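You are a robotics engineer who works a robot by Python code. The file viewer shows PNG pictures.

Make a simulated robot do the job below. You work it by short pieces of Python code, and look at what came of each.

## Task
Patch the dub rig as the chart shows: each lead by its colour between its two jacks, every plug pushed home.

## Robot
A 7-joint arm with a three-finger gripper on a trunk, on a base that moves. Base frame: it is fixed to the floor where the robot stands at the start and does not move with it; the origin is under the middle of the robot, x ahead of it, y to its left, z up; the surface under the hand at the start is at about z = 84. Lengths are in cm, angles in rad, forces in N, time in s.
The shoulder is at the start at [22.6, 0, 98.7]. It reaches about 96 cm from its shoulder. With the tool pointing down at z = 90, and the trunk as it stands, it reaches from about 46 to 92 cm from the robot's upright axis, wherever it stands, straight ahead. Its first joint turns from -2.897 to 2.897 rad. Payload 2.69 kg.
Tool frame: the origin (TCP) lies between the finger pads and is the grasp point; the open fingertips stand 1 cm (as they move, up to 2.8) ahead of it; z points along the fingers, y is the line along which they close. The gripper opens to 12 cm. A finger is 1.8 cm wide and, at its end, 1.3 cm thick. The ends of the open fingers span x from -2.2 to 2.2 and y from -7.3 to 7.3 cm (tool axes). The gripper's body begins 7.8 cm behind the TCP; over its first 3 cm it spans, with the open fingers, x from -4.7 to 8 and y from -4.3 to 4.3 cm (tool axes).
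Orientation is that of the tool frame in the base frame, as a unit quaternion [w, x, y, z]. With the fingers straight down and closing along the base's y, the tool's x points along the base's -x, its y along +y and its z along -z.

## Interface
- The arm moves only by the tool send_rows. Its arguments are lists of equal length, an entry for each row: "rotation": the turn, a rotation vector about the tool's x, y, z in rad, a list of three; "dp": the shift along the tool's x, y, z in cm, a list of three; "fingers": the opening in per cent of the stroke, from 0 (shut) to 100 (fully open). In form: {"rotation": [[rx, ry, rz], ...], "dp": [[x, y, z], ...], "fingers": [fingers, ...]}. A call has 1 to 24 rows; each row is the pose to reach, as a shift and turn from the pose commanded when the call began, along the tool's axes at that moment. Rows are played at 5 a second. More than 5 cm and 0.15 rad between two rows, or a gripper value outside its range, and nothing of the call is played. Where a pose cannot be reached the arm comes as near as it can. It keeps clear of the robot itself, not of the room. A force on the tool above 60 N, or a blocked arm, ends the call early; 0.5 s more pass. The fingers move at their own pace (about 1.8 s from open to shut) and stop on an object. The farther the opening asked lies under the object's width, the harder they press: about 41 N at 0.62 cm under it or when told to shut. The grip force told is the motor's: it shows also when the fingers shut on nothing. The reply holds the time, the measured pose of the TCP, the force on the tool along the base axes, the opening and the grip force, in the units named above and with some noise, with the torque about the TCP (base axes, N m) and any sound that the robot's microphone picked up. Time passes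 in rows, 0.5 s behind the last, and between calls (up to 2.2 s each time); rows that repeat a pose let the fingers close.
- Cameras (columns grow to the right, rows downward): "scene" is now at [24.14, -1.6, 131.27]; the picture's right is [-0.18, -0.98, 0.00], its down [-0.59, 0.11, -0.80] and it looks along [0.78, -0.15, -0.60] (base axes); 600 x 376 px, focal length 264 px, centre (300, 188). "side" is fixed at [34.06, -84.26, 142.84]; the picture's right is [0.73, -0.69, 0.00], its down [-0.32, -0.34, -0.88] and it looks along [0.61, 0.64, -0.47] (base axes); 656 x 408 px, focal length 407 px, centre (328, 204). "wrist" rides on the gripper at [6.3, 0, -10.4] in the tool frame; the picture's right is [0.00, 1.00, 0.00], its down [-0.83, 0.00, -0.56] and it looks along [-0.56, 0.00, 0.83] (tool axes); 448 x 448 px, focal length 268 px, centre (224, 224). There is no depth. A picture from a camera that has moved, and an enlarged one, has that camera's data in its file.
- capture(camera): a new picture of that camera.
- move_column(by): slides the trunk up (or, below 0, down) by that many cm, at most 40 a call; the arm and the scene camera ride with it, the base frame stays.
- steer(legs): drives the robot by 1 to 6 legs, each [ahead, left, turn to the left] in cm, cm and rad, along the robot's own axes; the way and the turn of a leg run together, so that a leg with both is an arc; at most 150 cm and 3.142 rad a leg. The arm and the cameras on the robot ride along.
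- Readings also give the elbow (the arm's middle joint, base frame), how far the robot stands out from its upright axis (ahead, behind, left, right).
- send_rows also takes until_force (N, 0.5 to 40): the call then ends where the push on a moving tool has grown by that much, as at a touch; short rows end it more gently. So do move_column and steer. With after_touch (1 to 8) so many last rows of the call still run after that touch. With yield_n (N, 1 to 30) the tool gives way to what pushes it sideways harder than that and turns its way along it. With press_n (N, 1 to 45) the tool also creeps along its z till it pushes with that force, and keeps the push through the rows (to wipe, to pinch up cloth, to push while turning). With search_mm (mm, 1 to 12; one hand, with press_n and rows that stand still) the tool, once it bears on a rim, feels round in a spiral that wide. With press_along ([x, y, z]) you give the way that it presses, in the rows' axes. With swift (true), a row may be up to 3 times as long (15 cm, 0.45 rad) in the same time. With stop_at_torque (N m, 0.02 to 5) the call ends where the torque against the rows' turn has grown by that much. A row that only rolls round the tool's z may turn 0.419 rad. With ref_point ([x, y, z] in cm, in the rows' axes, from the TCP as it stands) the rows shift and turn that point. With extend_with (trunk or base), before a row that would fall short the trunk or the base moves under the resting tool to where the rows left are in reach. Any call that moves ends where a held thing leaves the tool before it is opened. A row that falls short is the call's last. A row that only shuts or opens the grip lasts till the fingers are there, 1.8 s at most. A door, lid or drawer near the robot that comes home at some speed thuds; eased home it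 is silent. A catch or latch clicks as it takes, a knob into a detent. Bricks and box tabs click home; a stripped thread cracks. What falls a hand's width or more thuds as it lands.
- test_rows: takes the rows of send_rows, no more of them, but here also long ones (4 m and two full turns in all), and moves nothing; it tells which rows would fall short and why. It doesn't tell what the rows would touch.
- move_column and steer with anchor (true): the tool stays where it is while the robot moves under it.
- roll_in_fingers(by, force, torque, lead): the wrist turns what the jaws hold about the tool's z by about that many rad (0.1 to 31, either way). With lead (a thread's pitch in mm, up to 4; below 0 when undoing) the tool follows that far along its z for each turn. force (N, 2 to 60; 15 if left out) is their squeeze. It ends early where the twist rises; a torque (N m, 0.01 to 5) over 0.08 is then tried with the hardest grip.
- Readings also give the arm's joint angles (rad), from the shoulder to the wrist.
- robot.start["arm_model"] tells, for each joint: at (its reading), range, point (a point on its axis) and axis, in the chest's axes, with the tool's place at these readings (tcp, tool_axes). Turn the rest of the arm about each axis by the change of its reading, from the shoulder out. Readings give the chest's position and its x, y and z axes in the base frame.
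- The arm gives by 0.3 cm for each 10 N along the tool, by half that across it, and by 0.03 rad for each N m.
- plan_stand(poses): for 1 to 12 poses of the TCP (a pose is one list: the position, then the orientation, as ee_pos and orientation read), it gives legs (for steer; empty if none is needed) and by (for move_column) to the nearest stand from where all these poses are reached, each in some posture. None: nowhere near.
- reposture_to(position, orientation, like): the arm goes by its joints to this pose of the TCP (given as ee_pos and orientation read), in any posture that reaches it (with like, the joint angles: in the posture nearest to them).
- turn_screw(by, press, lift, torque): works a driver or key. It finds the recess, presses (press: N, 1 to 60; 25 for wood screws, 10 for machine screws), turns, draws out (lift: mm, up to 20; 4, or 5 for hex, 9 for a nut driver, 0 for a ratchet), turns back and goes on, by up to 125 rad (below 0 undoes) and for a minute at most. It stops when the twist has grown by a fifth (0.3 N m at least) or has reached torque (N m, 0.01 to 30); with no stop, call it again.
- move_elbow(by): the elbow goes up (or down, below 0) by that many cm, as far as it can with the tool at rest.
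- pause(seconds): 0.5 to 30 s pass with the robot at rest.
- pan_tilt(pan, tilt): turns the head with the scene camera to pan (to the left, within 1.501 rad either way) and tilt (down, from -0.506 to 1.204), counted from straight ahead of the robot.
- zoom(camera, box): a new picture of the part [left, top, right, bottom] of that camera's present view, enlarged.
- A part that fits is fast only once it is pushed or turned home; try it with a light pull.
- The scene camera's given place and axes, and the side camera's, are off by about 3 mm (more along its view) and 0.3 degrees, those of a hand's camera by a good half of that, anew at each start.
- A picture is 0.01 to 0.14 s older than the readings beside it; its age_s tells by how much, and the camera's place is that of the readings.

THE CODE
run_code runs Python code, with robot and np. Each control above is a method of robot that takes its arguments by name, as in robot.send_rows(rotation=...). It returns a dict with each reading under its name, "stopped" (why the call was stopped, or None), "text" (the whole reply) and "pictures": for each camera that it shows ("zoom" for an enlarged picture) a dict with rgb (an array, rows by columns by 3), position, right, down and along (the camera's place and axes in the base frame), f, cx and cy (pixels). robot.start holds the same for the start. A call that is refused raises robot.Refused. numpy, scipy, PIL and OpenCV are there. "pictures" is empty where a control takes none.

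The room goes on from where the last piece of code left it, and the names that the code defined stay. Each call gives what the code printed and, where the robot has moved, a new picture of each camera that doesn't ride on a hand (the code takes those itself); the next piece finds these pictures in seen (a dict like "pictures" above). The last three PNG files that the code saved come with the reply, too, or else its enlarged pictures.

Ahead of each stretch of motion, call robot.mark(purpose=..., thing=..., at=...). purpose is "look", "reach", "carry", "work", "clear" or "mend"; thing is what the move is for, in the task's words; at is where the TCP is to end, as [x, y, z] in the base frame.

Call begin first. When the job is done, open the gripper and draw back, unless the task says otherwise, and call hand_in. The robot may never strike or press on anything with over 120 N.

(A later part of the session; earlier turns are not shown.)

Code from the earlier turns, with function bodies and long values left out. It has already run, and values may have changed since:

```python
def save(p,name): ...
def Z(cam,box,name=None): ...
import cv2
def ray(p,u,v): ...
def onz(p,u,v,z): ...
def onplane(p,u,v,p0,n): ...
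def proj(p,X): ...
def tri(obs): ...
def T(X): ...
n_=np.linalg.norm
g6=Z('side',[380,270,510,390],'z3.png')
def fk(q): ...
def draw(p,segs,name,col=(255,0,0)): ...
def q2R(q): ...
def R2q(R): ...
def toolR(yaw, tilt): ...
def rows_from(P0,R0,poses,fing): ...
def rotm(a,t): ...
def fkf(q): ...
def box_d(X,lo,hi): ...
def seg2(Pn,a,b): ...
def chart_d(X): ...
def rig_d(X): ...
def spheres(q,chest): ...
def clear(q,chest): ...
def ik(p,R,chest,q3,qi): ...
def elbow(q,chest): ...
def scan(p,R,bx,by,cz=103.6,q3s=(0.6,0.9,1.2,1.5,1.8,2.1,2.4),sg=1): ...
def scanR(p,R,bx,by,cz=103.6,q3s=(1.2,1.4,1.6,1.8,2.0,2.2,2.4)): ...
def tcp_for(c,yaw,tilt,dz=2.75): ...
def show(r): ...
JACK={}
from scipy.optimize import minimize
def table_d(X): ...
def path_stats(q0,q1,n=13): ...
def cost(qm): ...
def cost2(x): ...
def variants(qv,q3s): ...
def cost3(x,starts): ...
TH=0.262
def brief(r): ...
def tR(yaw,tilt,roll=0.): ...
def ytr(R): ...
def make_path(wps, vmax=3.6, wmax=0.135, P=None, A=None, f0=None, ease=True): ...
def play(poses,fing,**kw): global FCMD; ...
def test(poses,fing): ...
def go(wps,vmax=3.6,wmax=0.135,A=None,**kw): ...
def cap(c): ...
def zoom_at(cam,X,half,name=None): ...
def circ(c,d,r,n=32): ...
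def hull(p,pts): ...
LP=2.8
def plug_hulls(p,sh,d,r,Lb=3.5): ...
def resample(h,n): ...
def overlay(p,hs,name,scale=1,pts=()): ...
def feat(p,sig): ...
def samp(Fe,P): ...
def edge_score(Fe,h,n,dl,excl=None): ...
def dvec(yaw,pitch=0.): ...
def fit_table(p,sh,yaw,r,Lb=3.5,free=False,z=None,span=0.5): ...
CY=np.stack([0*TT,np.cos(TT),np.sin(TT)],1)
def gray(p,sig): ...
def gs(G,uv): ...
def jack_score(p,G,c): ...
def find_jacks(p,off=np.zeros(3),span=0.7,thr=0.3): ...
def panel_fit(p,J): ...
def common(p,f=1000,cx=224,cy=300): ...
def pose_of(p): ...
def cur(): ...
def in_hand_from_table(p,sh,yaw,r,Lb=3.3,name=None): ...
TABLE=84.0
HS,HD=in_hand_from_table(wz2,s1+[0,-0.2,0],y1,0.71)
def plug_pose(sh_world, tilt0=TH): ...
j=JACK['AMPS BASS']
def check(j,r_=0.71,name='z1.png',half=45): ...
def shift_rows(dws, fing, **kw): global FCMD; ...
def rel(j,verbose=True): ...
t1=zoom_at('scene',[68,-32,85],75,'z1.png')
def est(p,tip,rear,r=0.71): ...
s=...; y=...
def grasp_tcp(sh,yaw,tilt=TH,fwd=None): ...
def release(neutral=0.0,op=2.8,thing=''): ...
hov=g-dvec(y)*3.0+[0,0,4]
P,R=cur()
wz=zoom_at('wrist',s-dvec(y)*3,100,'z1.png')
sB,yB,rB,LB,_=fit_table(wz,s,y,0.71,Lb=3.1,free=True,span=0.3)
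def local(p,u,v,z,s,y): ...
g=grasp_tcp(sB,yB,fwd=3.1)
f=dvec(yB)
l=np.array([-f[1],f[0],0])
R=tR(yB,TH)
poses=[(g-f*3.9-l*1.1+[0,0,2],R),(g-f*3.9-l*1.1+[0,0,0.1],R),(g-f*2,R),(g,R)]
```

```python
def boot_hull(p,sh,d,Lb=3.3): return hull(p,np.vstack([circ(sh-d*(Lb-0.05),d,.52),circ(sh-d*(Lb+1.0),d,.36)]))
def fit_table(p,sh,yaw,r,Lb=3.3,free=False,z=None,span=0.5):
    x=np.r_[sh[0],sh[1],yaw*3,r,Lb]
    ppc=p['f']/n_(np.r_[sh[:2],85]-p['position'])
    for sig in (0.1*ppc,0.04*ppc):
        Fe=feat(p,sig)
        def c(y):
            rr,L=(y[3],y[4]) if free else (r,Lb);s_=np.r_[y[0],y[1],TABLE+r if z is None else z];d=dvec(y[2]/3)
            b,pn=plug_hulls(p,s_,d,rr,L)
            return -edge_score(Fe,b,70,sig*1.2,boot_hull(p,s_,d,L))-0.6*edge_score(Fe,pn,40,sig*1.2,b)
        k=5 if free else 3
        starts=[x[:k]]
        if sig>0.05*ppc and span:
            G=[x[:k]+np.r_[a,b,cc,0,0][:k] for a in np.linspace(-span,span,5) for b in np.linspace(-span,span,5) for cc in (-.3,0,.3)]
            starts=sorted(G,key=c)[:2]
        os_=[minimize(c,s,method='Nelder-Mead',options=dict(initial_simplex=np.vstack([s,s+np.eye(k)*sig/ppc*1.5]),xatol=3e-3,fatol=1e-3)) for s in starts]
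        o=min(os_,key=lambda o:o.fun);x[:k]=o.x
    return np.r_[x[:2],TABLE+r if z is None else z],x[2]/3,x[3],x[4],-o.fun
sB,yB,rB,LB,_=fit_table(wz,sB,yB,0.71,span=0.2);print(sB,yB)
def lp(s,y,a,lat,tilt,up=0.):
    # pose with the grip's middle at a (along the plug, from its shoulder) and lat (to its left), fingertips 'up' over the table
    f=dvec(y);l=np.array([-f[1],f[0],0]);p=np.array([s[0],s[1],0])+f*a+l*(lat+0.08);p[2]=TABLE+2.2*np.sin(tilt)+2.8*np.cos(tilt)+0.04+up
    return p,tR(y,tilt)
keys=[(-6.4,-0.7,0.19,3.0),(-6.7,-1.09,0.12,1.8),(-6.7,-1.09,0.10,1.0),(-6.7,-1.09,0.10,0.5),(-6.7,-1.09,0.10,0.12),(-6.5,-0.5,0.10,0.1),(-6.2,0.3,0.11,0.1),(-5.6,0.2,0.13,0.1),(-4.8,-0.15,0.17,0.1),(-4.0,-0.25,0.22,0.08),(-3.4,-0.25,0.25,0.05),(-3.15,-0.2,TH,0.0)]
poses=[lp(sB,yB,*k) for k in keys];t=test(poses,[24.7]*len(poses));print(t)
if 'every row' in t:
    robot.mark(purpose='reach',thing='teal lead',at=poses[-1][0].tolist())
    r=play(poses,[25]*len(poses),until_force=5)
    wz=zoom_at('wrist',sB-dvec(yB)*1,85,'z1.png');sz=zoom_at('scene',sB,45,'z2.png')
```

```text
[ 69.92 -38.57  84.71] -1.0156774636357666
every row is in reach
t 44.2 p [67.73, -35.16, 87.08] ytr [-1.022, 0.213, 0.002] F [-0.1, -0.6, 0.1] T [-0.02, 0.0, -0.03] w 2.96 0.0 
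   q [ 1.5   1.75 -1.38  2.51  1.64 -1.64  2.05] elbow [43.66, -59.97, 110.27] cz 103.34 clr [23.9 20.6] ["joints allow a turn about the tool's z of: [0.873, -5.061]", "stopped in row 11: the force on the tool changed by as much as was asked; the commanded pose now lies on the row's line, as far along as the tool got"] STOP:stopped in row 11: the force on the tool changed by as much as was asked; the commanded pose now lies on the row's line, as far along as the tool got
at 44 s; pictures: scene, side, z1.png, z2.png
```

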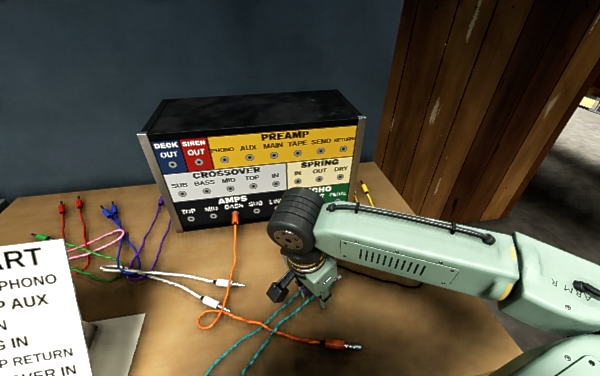

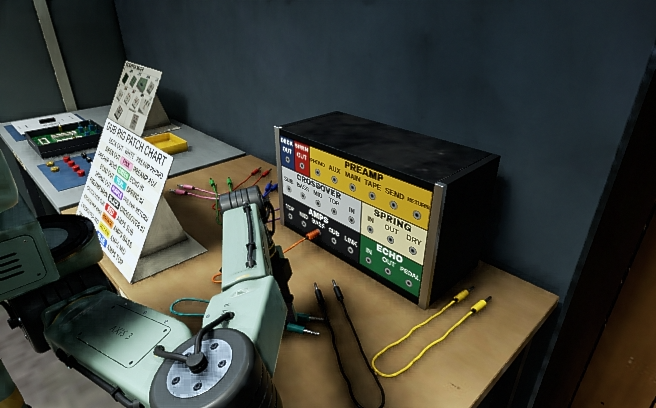

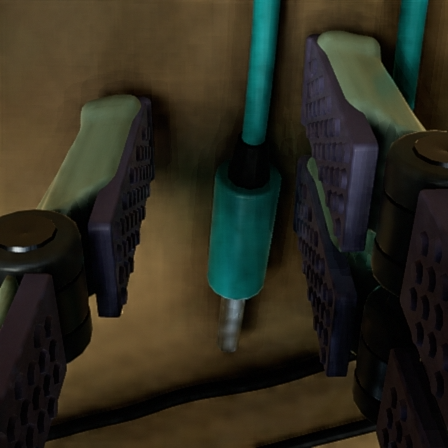

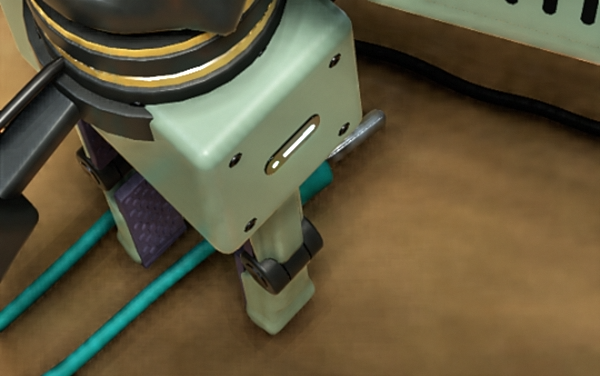

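```python
s,y,L=est(wz,(229,349),(249,178));s,y,_,_,_=fit_table(wz,s,y,0.71,span=0.3);print(s,y,cur()[0])
pg,Rg=lp(s,y,-3.15,0,TH,0.03);P,R=cur()
poses=[((P+pg)/2+[0,0,0.1],tR((y+ytr(R)[0])/2,0.24)),(pg,Rg),(pg,Rg),(pg,Rg)]
robot.mark(purpose='reach',thing='teal lead',at=pg.tolist())
r=play(poses,[25,22,0,0])
def after_grip(s,y,r_=0.71,Lb=3.3):
    global HS,HD,RB
    wz=zoom_at('wrist',s-dvec(y)*0.5,70);P,R=pose_of(wz);y0=ytr(R)[0];s0=P+R@np.array([-2.3,-0.08,3.35])
    HS,HD=in_hand_from_table(wz,s0,y0,r_,Lb,'z1.png');RB=r_;print('HS',HS,'HD',HD.round(3).tolist(),'P',P);return wz
wg=after_grip(s,y)
```

```text
[ 70.68 -39.26  84.71] -1.0890606139974661 [ 67.82 -35.03  87.28]
t 46.1 p [69.01, -36.41, 87.47] ytr [-1.093, 0.276, 0.001] F [-0.6, 0.4, 0.5] T [-0.05, -0.02, -0.04] w 1.44 40.5 
   q [ 1.48  1.78 -1.4   2.48  1.59 -1.65  2.11] elbow [44.02, -59.93, 111.18] cz 103.34 clr [23.8 19.6] ['mean force: [-0.51, 0.59, 0.22]', "joints allow a turn about the tool's z of: [0.873, -5.061]"] 
HS [-2.35  0.05  3.41] HD [-0.962, 0.033, 0.272] P [ 69.12 -36.5   87.35]
at 46 s; pictures: scene, side, z1.png
```

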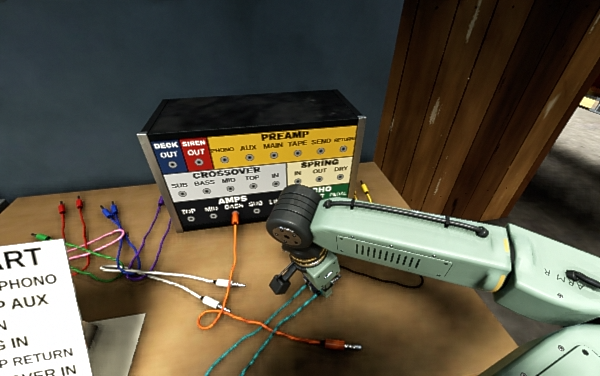

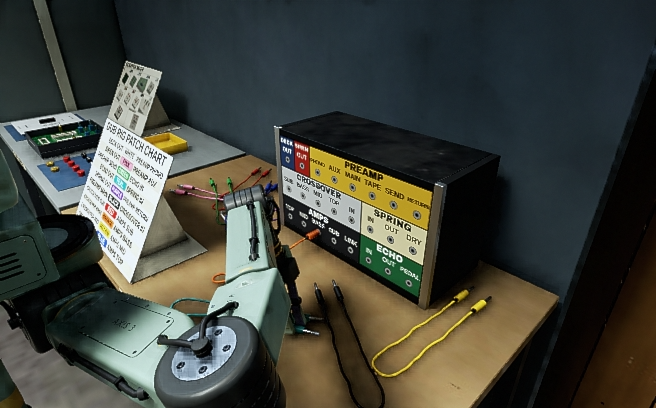

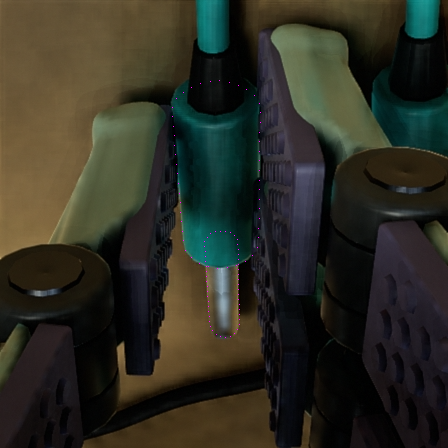

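```python
def jack_off(w,span=0.5):
    J=find_jacks(w,span=span)
    if len(J)<2: return None,J
    off=panel_fit(w,J)
    res={k:n_(proj(w,c)-proj(w,JACK[k]+off)) for k,(c,s) in J.items()}
    while len(J)>2 and max(res.values())>2.0:
        J.pop(max(res,key=res.get));off=panel_fit(w,J);res={k:n_(proj(w,c)-proj(w,JACK[k]+off)) for k,(c,s) in J.items()}
    return off,J
OFF=np.zeros(3)
def rel(j,verbose=True):
    global OFF
    w=cap('wrist');off,J=jack_off(w);P,R=pose_of(w)
    if off is not None: OFF=off
    e=P+R@HS-(j+OFF)
    if verbose: print('jacks',len(J),'off',OFF,'shoulder-jack',e,'dir',(R@HD).round(3).tolist())
    return e
def check(j,name='z1.png',half=50):
    P,R=cur();pz=zoom_at('wrist',P+R@(HS+HD*1.0),half)
    im=np.clip(np.asarray(pz['rgb']).astype(float)/255,0,1)**0.65*255;pz=dict(pz,rgb=im)
    overlay(pz,list(plug_hulls(pz,P+R@HS,R@HD,RB,3.3))+[hull(pz,j+OFF+CY*0.83),hull(pz,j+OFF+CY*0.36)],name,1);return pz
def carry(jn,thing,vias,A=None,gap=0.8,tilt0=TH,back=3.5,upv=2.0):
    j=JACK[jn];pp,Rp=plug_pose(j+OFF-[LP+gap,0,0],tilt0);a=ytr(Rp)
    robot.mark(purpose='carry',thing=thing,at=plug_pose(j,tilt0)[0].tolist())
    r=go(list(vias)+[(pp+[-back,0,upv],a,0),(pp,a,0)],A=A)
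    if r is None: return
    e=rel(j);check(j);return e
P,R=cur();a=ytr(R)
e=carry('ECHO OUT','teal lead',[(P+[0.5,-0.3,4],(a[0]+0.05,TH,0),0)])
```

```text
t 49.2 p [85.91, -41.18, 90.85] ytr [-0.035, 0.275, -0.001] F [0.1, -0.4, 0.4] T [-0.02, -0.03, -0.02] w 1.44 41.0 
   q [ 1.34  1.62 -1.34  1.96  1.54 -1.55  0.66] elbow [48.95, -59.39, 106.25] cz 103.49 clr [25.4  6.7] ["joints allow a turn about the tool's z of: [2.269, -3.665]"] 
jacks 2 off [0.06 0.07 0.08] shoulder-jack [-3.91 -0.   -0.08] dir [1.0, 0.001, 0.0]
at 49 s; pictures: scene, side, z1.png
```

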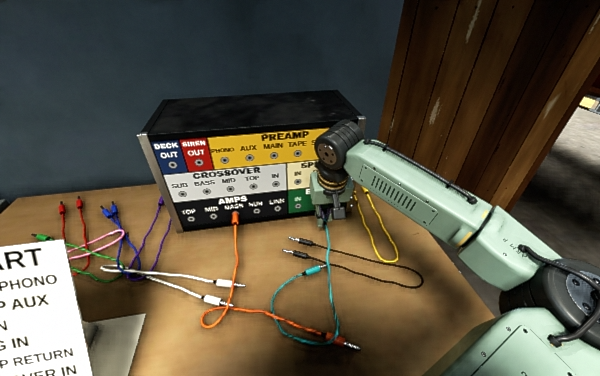

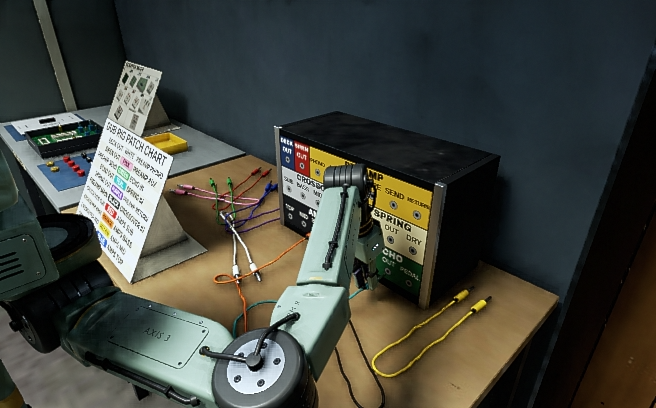

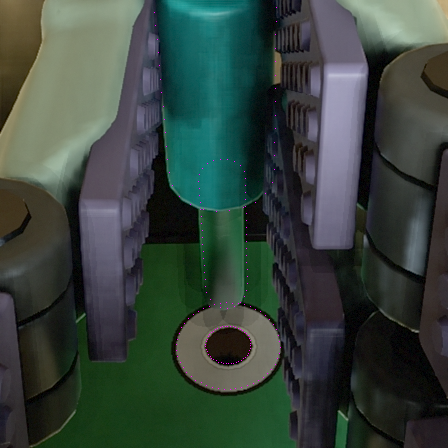

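```python
DONE={}
def insert(jn,thing,e,over=0.65,pull=0.2):
    j=JACK[jn];robot.mark(purpose='work',thing=thing,at=(cur()[0]-e).tolist())
    D=-e[0];lat=np.array([0,-e[1],-e[2]])
    x0=max(D-LP-0.45,0.05);xs=np.r_[x0,np.linspace(x0,D-1.05,7)[1:]]
    r=shift_rows([lat+[x,0,0] for x in xs],0,until_force=8)
    if r['stopped']:
        e=rel(j);check(j)
        if e[0]<-1.3: print('STOPPED EARLY');return False
    e=rel(j);D=-e[0]
    if D>1.6 or abs(e[1])>0.3 or abs(e[2])>0.3: check(j);print('ODD');return False
    if not r['stopped']: D=0.5*D+0.5*1.05
    xs=list(np.linspace(0,D+over,8)[1:])+[D+over]
    r=shift_rows([[x,0,0] for x in xs],0,until_force=35)
    snap='snap' in r['text'];e=rel(j);Fx=r['wrist_force'][0]
    if not snap or r['stopped']: check(j);print('NO SNAP / STOP');return False
    back=max(-Fx,0)*0.047+pull
    r=shift_rows([[-back*0.6,0,0],[-back,0,0],[-back,0,0],[-back,0,0]],0);e=rel(j);check(j)
    ok=r['wrist_force'][0]>1.5 and e[0]>-0.25 and 'heard' not in r['text']
    print('HOLDS' if ok else 'CHECK');DONE[jn]=thing;return ok
ok=insert('ECHO OUT','teal lead',e)
yz=zoom_at('side',[101,-57,85],50,'z2.png')
```

```text
t 51.0 p [88.56, -41.19, 91.18] ytr [-0.036, 0.275, 0.001] F [-6.2, 0.9, 1.0] T [0.01, -0.01, 0.04] w 1.44 41.0 
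   q [ 1.28  1.64 -1.36  1.87  1.53 -1.53  0.64] elbow [51.15, -58.71, 106.67] cz 103.62 clr [25.5  3.9] ["joints allow a turn about the tool's z of: [2.269, -3.491]"] 
jacks 3 off [ 0.05 -0.06  0.07] shoulder-jack [-1.23  0.05  0.11] dir [1.0, 0.001, 0.0]
t 52.7 p [89.82, -41.31, 91.29] ytr [-0.032, 0.259, -0.002] F [-19.7, 2.4, 1.9] T [0.06, 0.4, 0.13] w 1.44 40.6 
   q [ 1.23  1.64 -1.36  1.8   1.54 -1.55  0.61] elbow [52.7, -58.01, 106.81] cz 103.71 clr [25.6  2.4] ["joints allow a turn about the tool's z of: [2.443, -3.491]", 'heard: snap'] 
jacks 3 off [0.22 0.08 0.08] shoulder-jack [-0.    0.02  0.11] dir [1.0, 0.007, -0.017]
t 53.6 p [89.76, -41.16, 91.13] ytr [-0.032, 0.285, 0.001] F [9.3, 2.5, -0.1] T [0.0, -0.15, 0.09] w 1.44 41.3 
   q [ 1.25  1.63 -1.36  1.84  1.51 -1.53  0.62] elbow [51.82, -58.06, 106.23] cz 103.73 clr [25.4  2.9] ['mean force: [7.69, 1.09, -0.65]', "joints allow a turn about the tool's z of: [2.443, -3.491]"] 
jacks 3 off [ 0.03 -0.04  0.01] shoulder-jack [-0.02  0.03  0.11] dir [1.0, 0.004, 0.01]
HOLDS
at 54 s; pictures: scene, side, z1.png, z2.png
```

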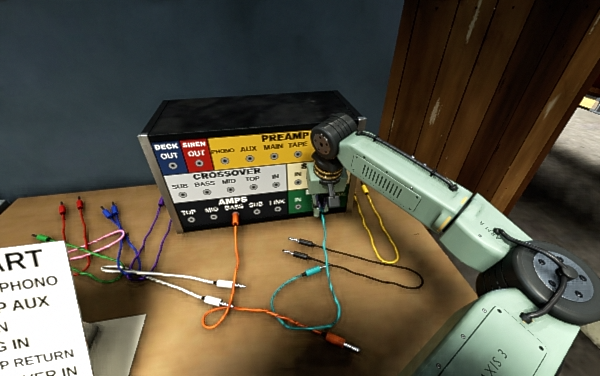

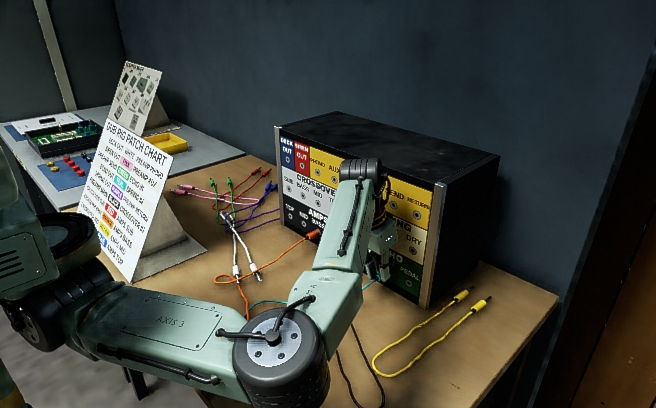

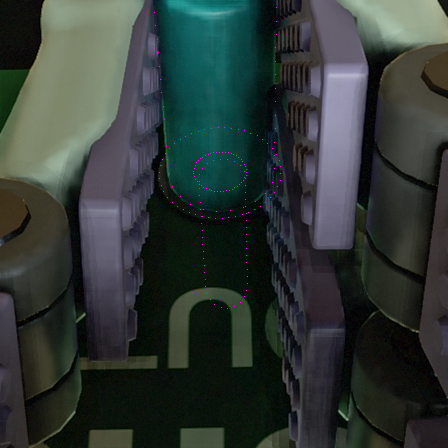

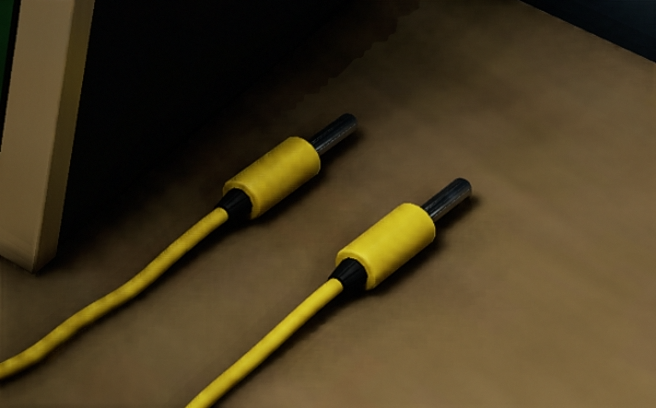

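```python
tr=[(358,107),(320,138),(275,168),(228,196),(200,225),(150,255),(105,285),(85,312),(92,340),(125,358),(165,355),(200,332),(240,295),(275,260),(320,234),(360,192),(395,165),(418,145)]
X=np.array([onz(g6,u,v,84.25) for u,v in tr]);print('L',n_(np.diff(X,axis=0),axis=1).sum(),X[[0,7,-1]])
for tip,rear in [((353,119),(237,200)),((467,185),(352,268))]:
    s,y,L=est(yz,tip,rear);print(fit_table(yz,s,y,0.71,span=0.2))
print('corner',onz(yz,35,272,84),onz(yz,58,254,84), proj(yz,JACK['ECHO PEDAL']))
ys=zoom_at('scene',[95,-55,86],60,'z1.png')
ws=cap('wrist');save(ws,'z2.png')
```

```text
L 53.23123334646833 [[ 98.97 -54.52  84.25]
 [ 74.73 -53.15  84.25]
 [ 98.62 -58.8   84.25]]
(array([102.89, -55.09,  84.71]), np.float64(-0.07055787396013585), np.float64(0.71), np.float64(3.3), np.float64(8.581448901666507))
(array([102.6 , -59.26,  84.71]), np.float64(-0.07081359033908051), np.float64(0.71), np.float64(3.3), np.float64(9.974597393572283))
corner [ 92.59 -51.79  84.  ] [ 93.81 -51.82  84.  ] [-74.98  88.02]
at 54 s; pictures: z1.png, z2.png
```

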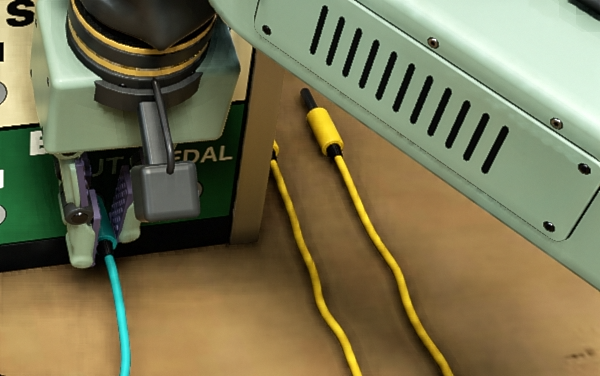

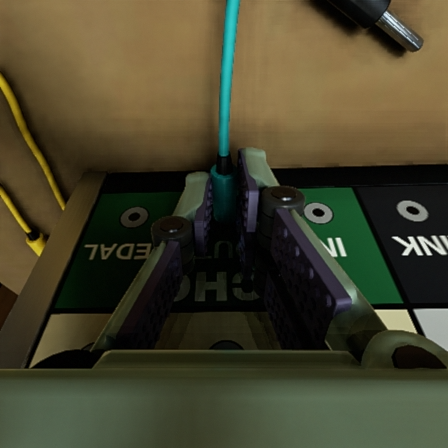

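```python
print(X[:7])
release(0.3,2.6,'teal lead')
P,R=cur()
pl,Rl=lp([85.0,-53.9],-0.1,0,0,0.05,3.5)
robot.mark(purpose='reach',thing='yellow lead',at=(pl-[0,0,3.5]).tolist())
r=go([(P+[-1.8,0,3.0],(0,TH,0),2.6),(P+[-4.5,-5,3.5],(-0.03,0.18,0),2.6),(pl,(-0.1,0.05,0),2.6)])
wz=zoom_at('wrist',[86,-54,84.2],140,'z1.png')
oz=zoom_at('scene',JACK['ECHO OUT'],30,'z2.png')
```

```text
[[ 98.97 -54.52  84.25]
 [ 94.87 -54.42  84.25]
 [ 90.76 -53.99  84.25]
 [ 86.91 -53.41  84.25]
 [ 83.96 -53.64  84.25]
 [ 80.22 -53.07  84.25]
 [ 76.85 -52.72  84.25]]
t 54.2 p [89.74, -41.3, 91.05] ytr [-0.033, 0.277, -0.007] F [0.7, -0.4, 1.1] T [-0.03, 0.01, 0.04] w 2.58 0.0 
   q [ 1.25  1.63 -1.36  1.83  1.52 -1.54  0.62] elbow [51.95, -57.87, 106.58] cz 103.77 clr [25.6  3. ] ["joints allow a turn about the tool's z of: [2.443, -3.491]"] 
t 56.2 p [85.23, -53.63, 90.32] ytr [-0.104, 0.05, 0.007] F [0.4, -0.6, 0.0] T [-0.02, -0.03, -0.02] w 2.58 0.1 
   q [ 1.34  1.64 -1.38  1.58  1.63 -1.72  0.36] elbow [48.93, -59.16, 106.69] cz 103.61 clr [25.4  3.8] ["joints allow a turn about the tool's z of: [2.618, -3.316]"]
at 56 s; pictures: scene, side, z1.png, z2.png
```

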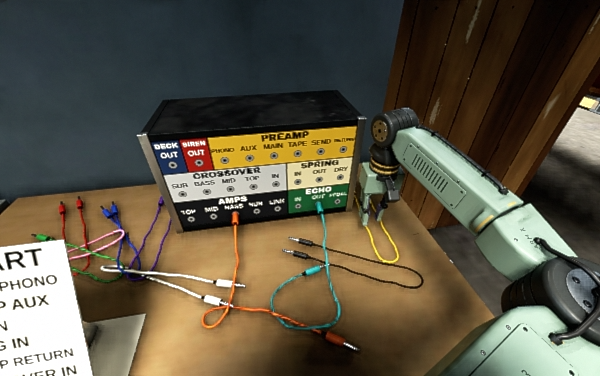

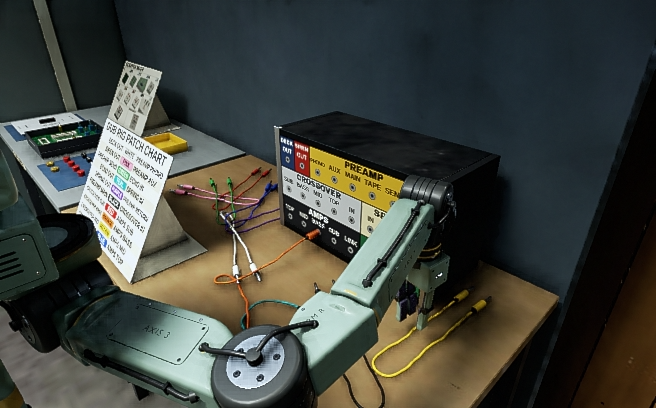

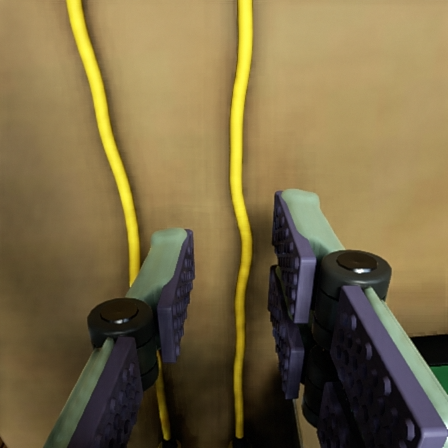

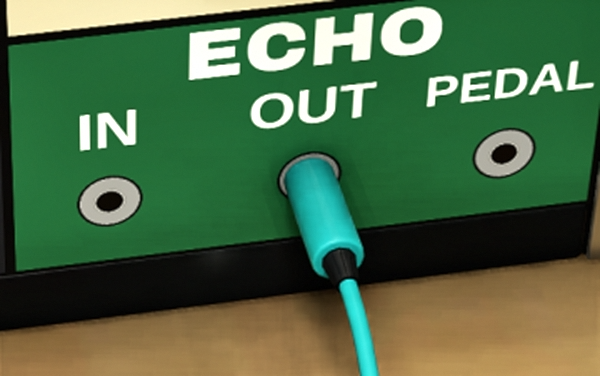

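```python
L_=np.array([onz(wz,u,v,84.22) for u,v in [(238,110),(236,170),(240,210),(246,245),(242,290)]]);print(L_)
yl=float(np.interp(85.2,L_[:,0],L_[:,1]))
poses=[lp([85.0,yl],-0.05,0,0,0.04,u) for u in (2.2,1.0,0.4,0.15,0.0,-0.15,-0.3)]
r=play(poses,[20]*len(poses),until_force=2.5)
r=shift_rows([[0,0,0.0]]*2,[0,0])
wz=zoom_at('wrist',[86,-54,84.2],100,'z1.png')
if r['width']>0.15:
    P,R=cur();a=ytr(R)
    robot.mark(purpose='work',thing='yellow lead',at=(P+[-11.5,0,1.5]).tolist())
    r=go([(P+[-2,0,0.8],a,0),(P+[-11.5,-0.3,1.5],a,0)],vmax=2.2)
    yz=zoom_at('side',[88,-55,85],80,'z2.png');ys=zoom_at('scene',[88,-55,85],60,'z3.png')
```

```text
[[ 81.77 -53.05  84.22]
 [ 83.85 -53.31  84.22]
 [ 85.45 -53.3   84.22]
 [ 87.04 -53.18  84.22]
 [ 89.29 -53.54  84.22]]
t 58.8 p [84.92, -53.37, 86.98] ytr [-0.058, 0.04, 0.001] F [-0.2, -0.5, 0.9] T [0.0, 0.02, -0.02] w 2.4 0.0 
   q [ 1.36  1.61 -1.43  1.62  1.6  -1.68  0.33] elbow [48.79, -59.38, 105.15] cz 103.42 clr [25.5  3.8] ["joints allow a turn about the tool's z of: [2.618, -3.316]", "stopped in row 7: the force on the tool changed by as much as was asked; the commanded pose now lies on the row's line, as far along as the tool got"] STOP:stopped in row 7: the force on the tool changed by as much as was asked; the commanded pose now lies on the row's line, as far along as the tool got
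t 60.2 p [84.92, -53.37, 86.98] ytr [-0.058, 0.04, -0.001] F [-0.4, 0.1, 0.0] T [-0.04, -0.02, 0.03] w 0.32 40.7 
   q [ 1.36  1.61 -1.43  1.62  1.6  -1.68  0.33] elbow [48.79, -59.38, 105.15] cz 103.42 clr [25.5  3.8] ['mean force: [0.11, 0.05, 0.13]', "joints allow a turn about the tool's z of: [2.618, -3.316]"] 
t 62.2 p [73.27, -53.46, 88.56] ytr [-0.058, 0.036, 0.001] F [-0.3, -0.5, 0.2] T [-0.01, -0.01, 0.03] w 0.32 40.7 
   q [ 1.66  1.59 -1.36  1.96  1.66 -1.73  0.38] elbow [37.89, -61.17, 104.99] cz 103.38 clr [25.4 14.7] ["joints allow a turn about the tool's z of: [2.618, -3.316]"]
at 62 s; pictures: scene, side, z1.png, z2.png, z3.png
```

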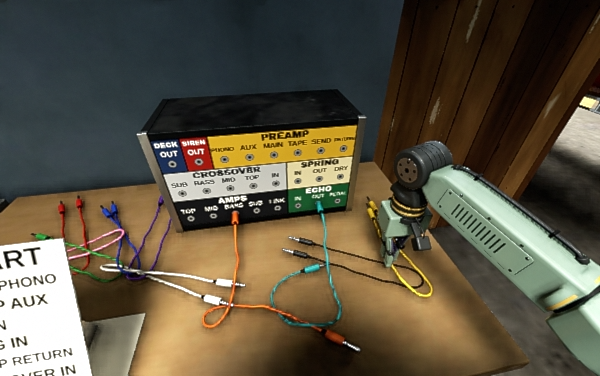

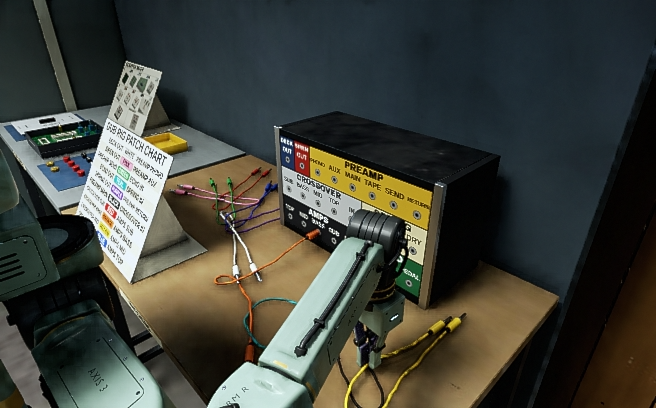

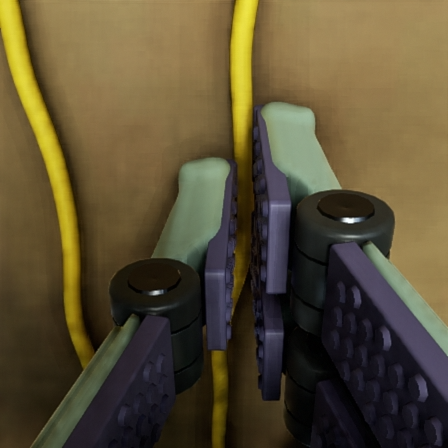

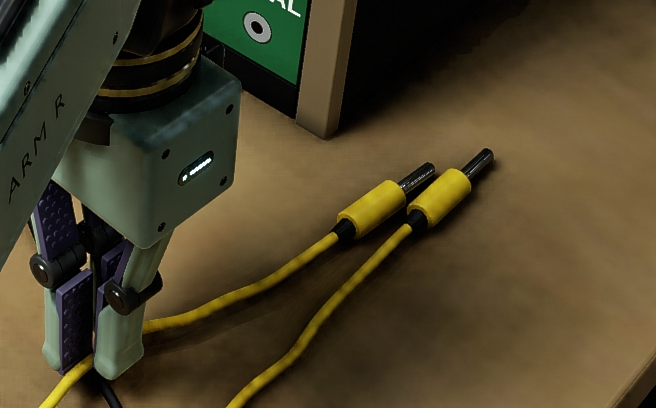

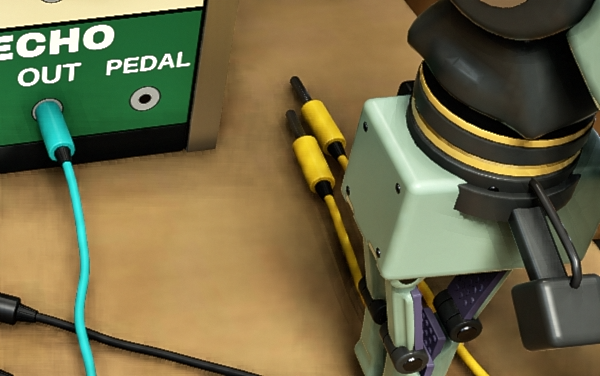

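```python
Y=[]
for tip,rear in [((433,167),(347,224)),((491,152),(420,214))]:
    s,y,L=est(yz,tip,rear);s,y,_,_,_=fit_table(yz,s,y,0.71,span=0.2);print(s,y);Y.append((s,y))
s,y=Y[0];f=dvec(y);l=np.array([-f[1],f[0],0])
for a in (0,-3.3,-4.3): d=Y[1][0]+dvec(Y[1][1])*a-s;print(d@f,d@l)
P,R=cur();a=ytr(R)
pl,Rl=lp(s,y,-3.15,0,TH,3.5)
robot.mark(purpose='reach',thing='yellow lead',at=(pl-[0,0,3.5]).tolist())
r=shift_rows([[0,0,0]]*2,[20,20])
r=go([(P+[2.5,0,2.0],(a[0],0.1,0),2.4),(pl,(y,TH,0),2.3)])
wz=zoom_at('wrist',s-dvec(y)*2,90,'z1.png')
```

```text
[ 91.21 -56.66  84.71] -0.0957620930682872
[ 94.17 -58.32  84.71] -0.013186897283820628
3.101325809742015 -1.3662836057225458
-0.18742978787065254 -1.6384721785380771
-1.1840223932078275 -1.720953564239754
t 63.2 p [73.27, -53.46, 88.56] ytr [-0.058, 0.036, 0.001] F [0.1, -0.4, 0.3] T [0.02, -0.02, -0.01] w 2.44 0.1 
   q [ 1.66  1.59 -1.36  1.96  1.66 -1.73  0.38] elbow [37.89, -61.17, 104.99] cz 103.38 clr [25.4 14.7] ['mean force: [0.17, -0.1, 0.18]', "joints allow a turn about the tool's z of: [2.618, -3.316]"] 
t 65.0 p [87.88, -56.63, 90.85] ytr [-0.099, 0.263, 0.003] F [0.8, 1.4, -0.2] T [0.0, 0.0, 0.02] w 2.29 0.0 
   q [ 1.4   1.59 -1.34  1.6   1.53 -1.55  0.3 ] elbow [47.1, -59.78, 105.08] cz 103.38 clr [25.3  5.3] ["joints allow a turn about the tool's z of: [2.618, -3.316]"]
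at 65 s; pictures: scene, side, z1.png
```

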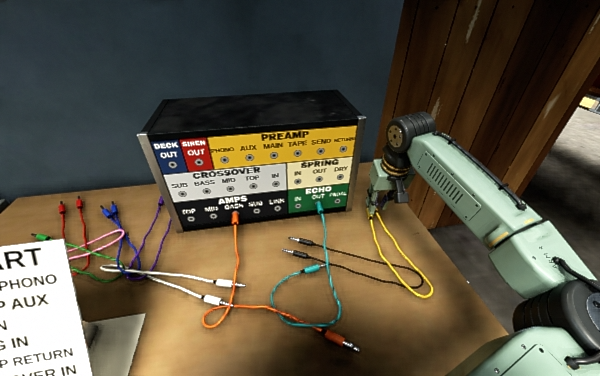

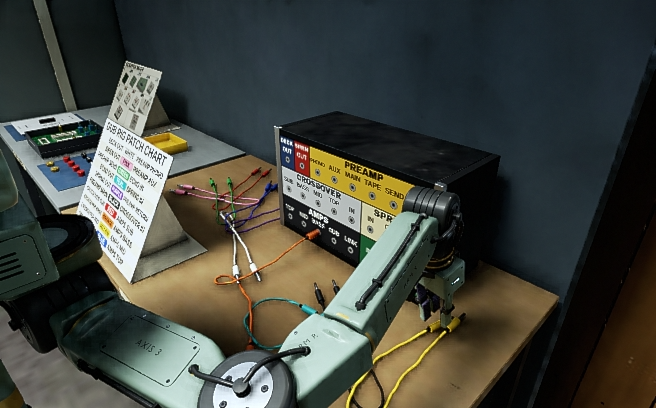

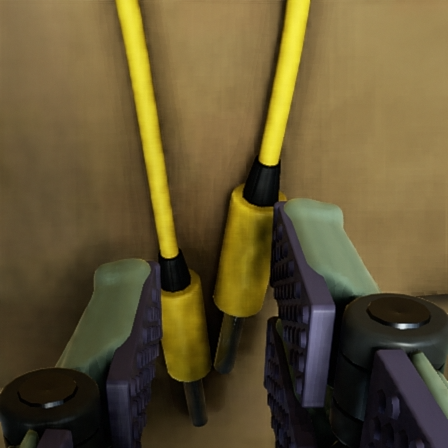

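```python
s,y,L=est(wz,(222,372),(259,196));s,y,_,_,_=fit_table(wz,s,y,0.71,span=0.3);print(s,y,L)
overlay(wz,plug_hulls(wz,s,dvec(y),0.71,3.3),'z1.png',1)
for nm,(u,v,z) in dict(tip=(200,424,84.71),rear=(178,282,84.71),boot=(170,256,84.7),l1=(158,195,84.5),l2=(148,130,84.35),l3=(138,70,84.25)).items(): print(nm,local(wz,u,v,z,s,y))
```

```text
[ 91.89 -56.3   84.71] -0.2377126462382894 6.437493075504121
tip [ 5.7  -0.34]
rear [-0.5  -1.75]
boot [-1.35 -2.05]
l1 [-3.03 -2.52]
l2 [-4.61 -2.89]
l3 [-5.9 -3.2]
at 65 s; pictures: z1.png
```

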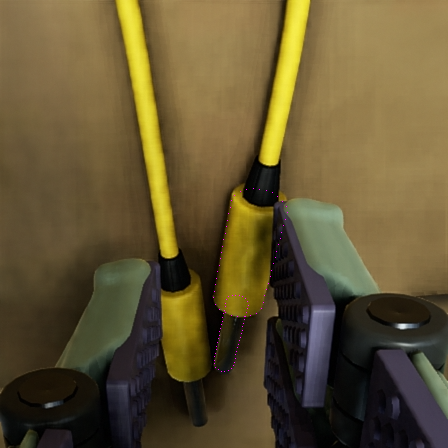

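```python
def descend_close(s,y,keys,thing,op,r_=0.71,uf=3.0):
    poses=[lp(s,y,*k) for k in keys];t=test(poses,[op/12*100]*len(poses))
    if 'every row' not in t: print(t);return None
    robot.mark(purpose='reach',thing=thing,at=poses[-1][0].tolist())
    r=play(poses,[op/12*100]*len(poses),until_force=uf)
    P,R=cur();d=P-poses[-1][0];print('off target',d)
    if n_(d[:2])>0.45 or d[2]>0.22: zoom_at('wrist',s-dvec(y)*2,90,'z1.png');print('NOT THERE');return None
    r=shift_rows([[0,0,0]]*2,[0,0])
    return after_grip(s,y,r_)
keys=[(-4.0,0.2,TH,2.2),(-4.5,0.25,TH,1.2),(-4.5,0.25,TH,0.5),(-4.3,0.25,TH,0.2),(-3.8,0.15,TH,0.12),(-3.35,0.05,TH,0.05),(-3.12,0,TH,0.0)]
wg=descend_close(s,y,keys,'yellow lead',2.3)
```

```text
t 67.6 p [89.04, -55.35, 87.4] ytr [-0.243, 0.259, -0.005] F [-0.7, 1.5, 0.6] T [0.0, 0.01, -0.02] w 2.29 0.1 
   q [ 1.37  1.56 -1.4   1.63  1.44 -1.52  0.5 ] elbow [47.99, -59.64, 103.76] cz 103.82 clr [25.5  3.4] ["joints allow a turn about the tool's z of: [2.618, -3.491]"] 
off target [0.09 0.19 0.09]
t 68.5 p [89.04, -55.35, 87.39] ytr [-0.243, 0.259, -0.005] F [0.1, 0.1, -0.1] T [-0.01, 0.0, -0.04] w 1.44 41.1 
   q [ 1.37  1.56 -1.4   1.63  1.44 -1.52  0.5 ] elbow [47.99, -59.64, 103.76] cz 103.82 clr [25.5  3.4] ['mean force: [-0.2, 0.1, -0.2]', "joints allow a turn about the tool's z of: [2.618, -3.491]"] 
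HS [-2.41 -0.06  3.41] HD [-0.967, -0.01, 0.256] P [ 88.98 -55.3   87.39]
at 69 s; pictures: scene, side, z1.png
```

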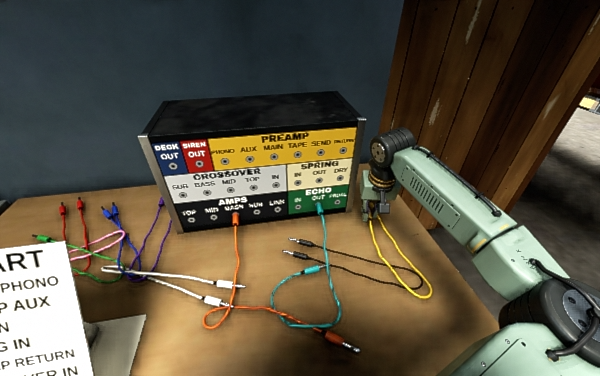

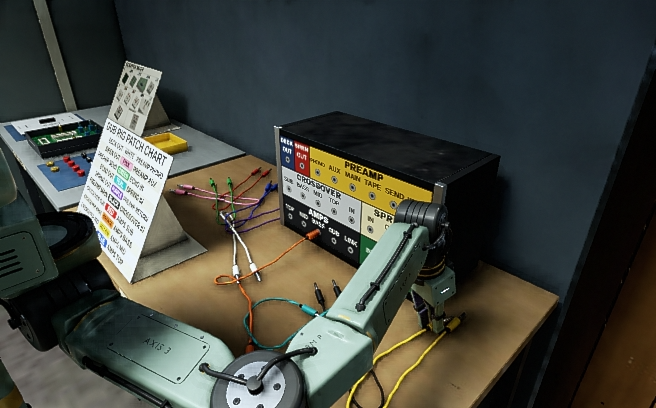

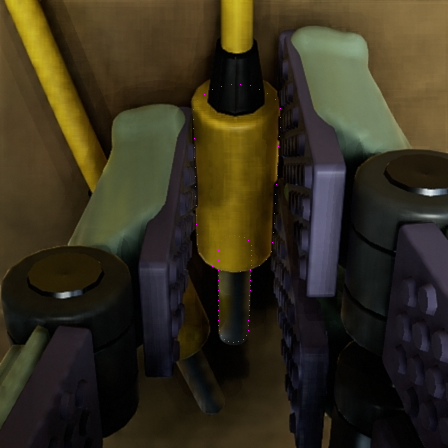

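```python
P,R=cur();a=ytr(R)
e=carry('AMPS MID','yellow lead',[(P+[-2.5,0.3,4],(a[0]+0.03,TH,0),0),([80.5,-44,96],(-0.1,TH,0),0),([80,-23,96.5],(0,TH,0),0)])
```

```text
t 72.5 p [86.36, -13.3, 91.12] ytr [0.004, 0.261, 0.003] F [0.3, 0.6, -1.2] T [-0.01, -0.02, 0.01] w 1.44 41.0 
   q [ 0.75  1.79 -1.44  1.97  1.58 -1.51  1.24] elbow [65.51, -46.25, 111.7] cz 103.45 clr [12.4  5.2] ["joints allow a turn about the tool's z of: [1.745, -4.189]"] 
jacks 1 off [ 0.03 -0.04  0.01] shoulder-jack [-3.2  -0.1   0.05] dir [1.0, -0.003, 0.001]
at 73 s; pictures: scene, side, z1.png
```

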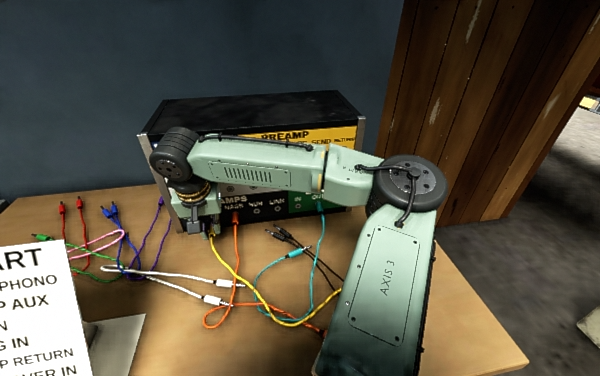

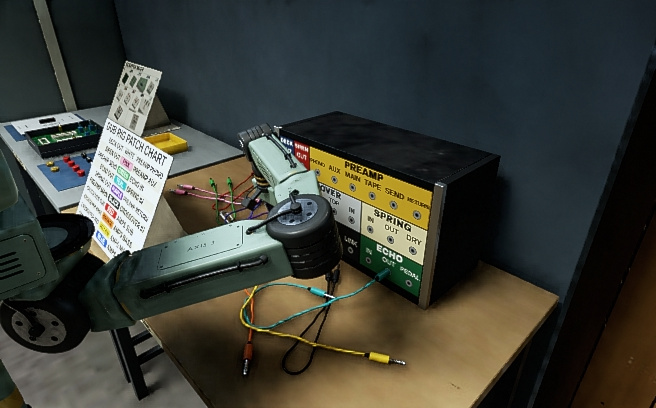

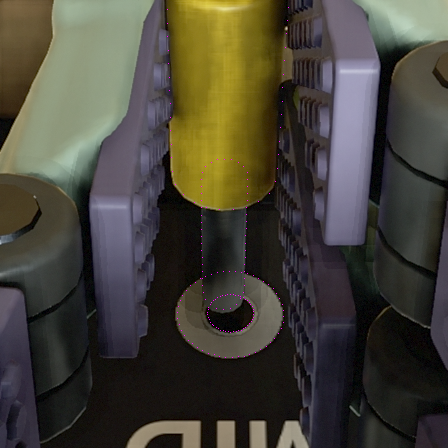

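```python
def jack_score(p,G,c,M=None):
    uv=proj(p,np.vstack([c+CY*0.12,c+CY*0.26,c+CY*0.50,c+CY*0.66]));v=gs(G,uv);k=np.ones(len(v),bool)
    if M is not None: k=gs(M,uv)<0.5
    n=2*len(CY);a=v[:n][k[:n]];d=v[n:][k[n:]]
    if len(a)<n*0.4 or len(d)<n*0.5: return -1
    return (d.mean()-a.mean()-1.5*d.std()-1.0*a.std())/(d.mean()+10)
def plug_mask(p):
    P,R=pose_of(p);M=np.zeros(p['rgb'].shape[:2],np.uint8)
    for h in plug_hulls(p,P+R@HS,R@HD,RB,3.3): cv2.fillConvexPoly(M,np.round(h-.5).astype(np.int32),1)
    k=max(1,int(p['f']/180));return cv2.dilate(M,np.ones((2*k+1,2*k+1),np.uint8)).astype(float)
def refine_jack(p,c,M=None,span=0.3):
    # edge fit of the ring (outer and hole) on the panel plane
    G=gray(p,max(0.6,p['f']/900));
    def sc(x):
        cc=c+[0,x[0],x[1]];s=[]
        for r0,sg in ((0.385,1),):
            a=proj(p,cc+CY*(r0-0.06));b=proj(p,cc+CY*(r0+0.08));k=np.ones(len(a),bool) if M is None else (gs(M,a)<.5)&(gs(M,b)<.5)
            s.append(np.sum(np.sqrt(np.maximum(sg*(gs(G,b)-gs(G,a)),0))[k]))
        a=proj(p,cc+CY*0.76);b=proj(p,cc+CY*0.88);k=np.ones(len(a),bool) if M is None else (gs(M,a)<.5)&(gs(M,b)<.5)
        s.append(np.sum(np.sqrt(np.maximum(gs(G,a)-gs(G,b),0))[k]))
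        return sum(s)
    gg=np.arange(-span,span+.01,0.05);x0=max(([a,b] for a in gg for b in gg),key=sc)
    o=minimize(lambda x:-sc(x),x0,method='Nelder-Mead',options=dict(initial_simplex=np.array(x0)+np.array([[0,0],[.03,0],[0,.03]]),xatol=2e-3,fatol=1e-3))
    return c+[0,*o.x],-o.fun
def find_jacks(p,off=np.zeros(3),span=0.5,thr=0.3,M=None):
    out={};H,W=p['rgb'].shape[:2];G=gray(p,0.6)
    for nm,j in JACK.items():
        if nm in DONE: continue
        c=j+off
        if (c-p['position'])@p['along']<3: continue
        u,v=proj(p,c)
        if not(8<u<W-8 and 8<v<H-8): continue
        gg=np.arange(-span,span+.01,0.1);cs=[c+[0,a,b] for a in gg for b in gg];sc=[jack_score(p,G,x,M) for x in cs];c0=cs[int(np.argmax(sc))]
        o=minimize(lambda x:-jack_score(p,G,c0+[0,*x],M),[0,0],method='Nelder-Mead',options=dict(initial_simplex=[[0,0],[.05,0],[0,.05]],xatol=2e-3,fatol=1e-4))
        if -o.fun>thr: out[nm]=(c0+[0,*o.x],-o.fun)
    return out
OFF0=np.array([0.06,0.03,0.04])
def rel(j,verbose=True,target=False):
    global OFF
    w=cap('wrist');J=find_jacks(w,OFF0,M=plug_mask(w));P,R=pose_of(w)
    J={k:v for k,v in J.items() if n_(JACK[k]-j)>1}
    obs=[(k,c-JACK[k],c,1/0.04**2) for k,(c,s) in J.items()]
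    if target:
        pz=zoom_at('wrist',j,42);c,s=refine_jack(pz,j+OFF0,plug_mask(pz),0.45);obs.append(('T',c-j,c,1/0.015**2))
    def solve(obs):
        A=np.eye(3)/0.12**2;b=A@OFF0
        for k,o,c,wt in obs:
            d=c-w['position'];d/=n_(d);M=(np.eye(3)-np.outer(d,d))*wt;A=A+M;b=b+M@o
        return np.linalg.solve(A,b)
    while True:
        OFF=solve(obs);res=[n_(np.cross(o-OFF,(c-w['position'])/n_(c-w['position']))) for k,o,c,wt in obs]
        if len(obs)>1 and max(res)>0.15: obs.pop(int(np.argmax(res)))
        else: break
    e=P+R@HS-(j+OFF)
    if verbose: print('jacks',len(obs),'T' if any(o[0]=='T' for o in obs) else '','res',np.round(res,2),'off',OFF,'shoulder-jack',e,'dir',(R@HD).round(3).tolist())
    return e
def carry(jn,thing,vias,A=None,gap=1.0,tilt0=TH,back=3.5,upv=2.0):
    j=JACK[jn];pp,Rp=plug_pose(j+OFF0-[LP+gap,0,0],tilt0);a=ytr(Rp)
    robot.mark(purpose='carry',thing=thing,at=plug_pose(j,tilt0)[0].tolist())
    r=go(list(vias)+[(pp+[-back,0,upv],a,0),(pp,a,0)],A=A)
    if r is None: return
    e=rel(j,target=True);check(j);return e
def insert(jn,thing,e,over=0.5,pull=0.15):
    j=JACK[jn];robot.mark(purpose='work',thing=thing,at=(cur()[0]-e).tolist())
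    D=-e[0];lat=np.array([0,-e[1],-e[2]])
    x0=max(D-LP-0.45,0.05);xs=np.r_[x0,np.linspace(x0,D-1.05,7)[1:]]
    r=shift_rows([lat+[x,0,0] for x in xs],0,until_force=10)
    e=rel(j);D=-e[0]
    if D>1.6 or abs(e[1])>0.3 or abs(e[2])>0.35: check(j);print('ODD');return False
    if not r['stopped']: D=0.5*(D+min(r['wrist_force'][0],0)*0.03)+0.5*1.05
    xs=list(np.linspace(0,D+over,8)[1:])+[D+over]
    r=shift_rows([[x,0,0] for x in xs],0,until_force=35)
    snap='snap' in r['text'];e=rel(j);Fx=r['wrist_force'][0]
    if not snap or r['stopped']: check(j);print('NO SNAP / STOP');return False
    back=max(-Fx,0)*0.040+pull
    r=shift_rows([[-back*0.6,0,0],[-back,0,0],[-back,0,0],[-back,0,0]],0);e=rel(j);check(j)
    ok=r['mean force'][0]>1.0 and e[0]>-0.3 and 'heard' not in r['text']
    print('HOLDS' if ok else 'CHECK');DONE[jn]=thing;return ok
DONE['AMPS BASS']='orange lead'
e=rel(JACK['AMPS MID'],target=True);check(JACK['AMPS MID'],'z2.png')
if abs(e[1])<0.3 and abs(e[2])<0.3: ok=insert('AMPS MID','yellow lead',e)
yz=zoom_at('side',[72,-48,85],110,'z3.png')
```

```text
jacks 2 T res [0.03 0.01] off [ 0.07 -0.07 -0.01] shoulder-jack [-3.23 -0.09  0.07] dir [1.0, -0.003, 0.001]
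t 74.5 p [88.43, -13.21, 91.2] ytr [0.004, 0.261, 0.003] F [-4.7, 1.3, 1.3] T [-0.01, 0.03, 0.08] w 1.44 41.0 
   q [ 0.72  1.78 -1.45  1.9   1.57 -1.51  1.2 ] elbow [66.29, -45.36, 111.39] cz 103.46 clr [14.   3.2] ["joints allow a turn about the tool's z of: [1.745, -4.189]"] 
jacks 1  res [0.01] off [0.07 0.07 0.02] shoulder-jack [-1.25  0.04  0.07] dir [1.0, -0.003, 0.0]
t 76.2 p [89.66, -13.2, 91.18] ytr [0.002, 0.251, 0.002] F [-11.4, -0.2, 2.9] T [0.0, 0.17, 0.01] w 1.44 41.2 
   q [ 0.7   1.77 -1.46  1.84  1.57 -1.52  1.16] elbow [66.74, -44.74, 111.26] cz 103.34 clr [15.2  1.7] ["joints allow a turn about the tool's z of: [1.745, -4.014]", 'heard: snap'] 
jacks 2  res [0.05 0.04] off [ 0.06 -0.07 -0.04] shoulder-jack [ 0.06 -0.01  0.04] dir [1.0, -0.001, -0.005]
t 77.1 p [89.63, -13.22, 91.13] ytr [0.004, 0.259, 0.003] F [2.6, 2.7, -0.1] T [0.02, -0.02, 0.15] w 1.44 41.0 
   q [ 0.71  1.77 -1.45  1.86  1.56 -1.51  1.17] elbow [66.73, -45.2, 110.98] cz 103.6 clr [14.9  2.2] ['mean force: [2.6, 2.19, 0.23]', "joints allow a turn about the tool's z of: [1.745, -4.014]"] 
jacks 2  res [0.05 0.05] off [0.09 0.05 0.09] shoulder-jack [ 0.05 -0.01  0.04] dir [1.0, 0.002, 0.004]
HOLDS
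at 77 s; pictures: scene, side, z2.png, z1.png, z3.png
```

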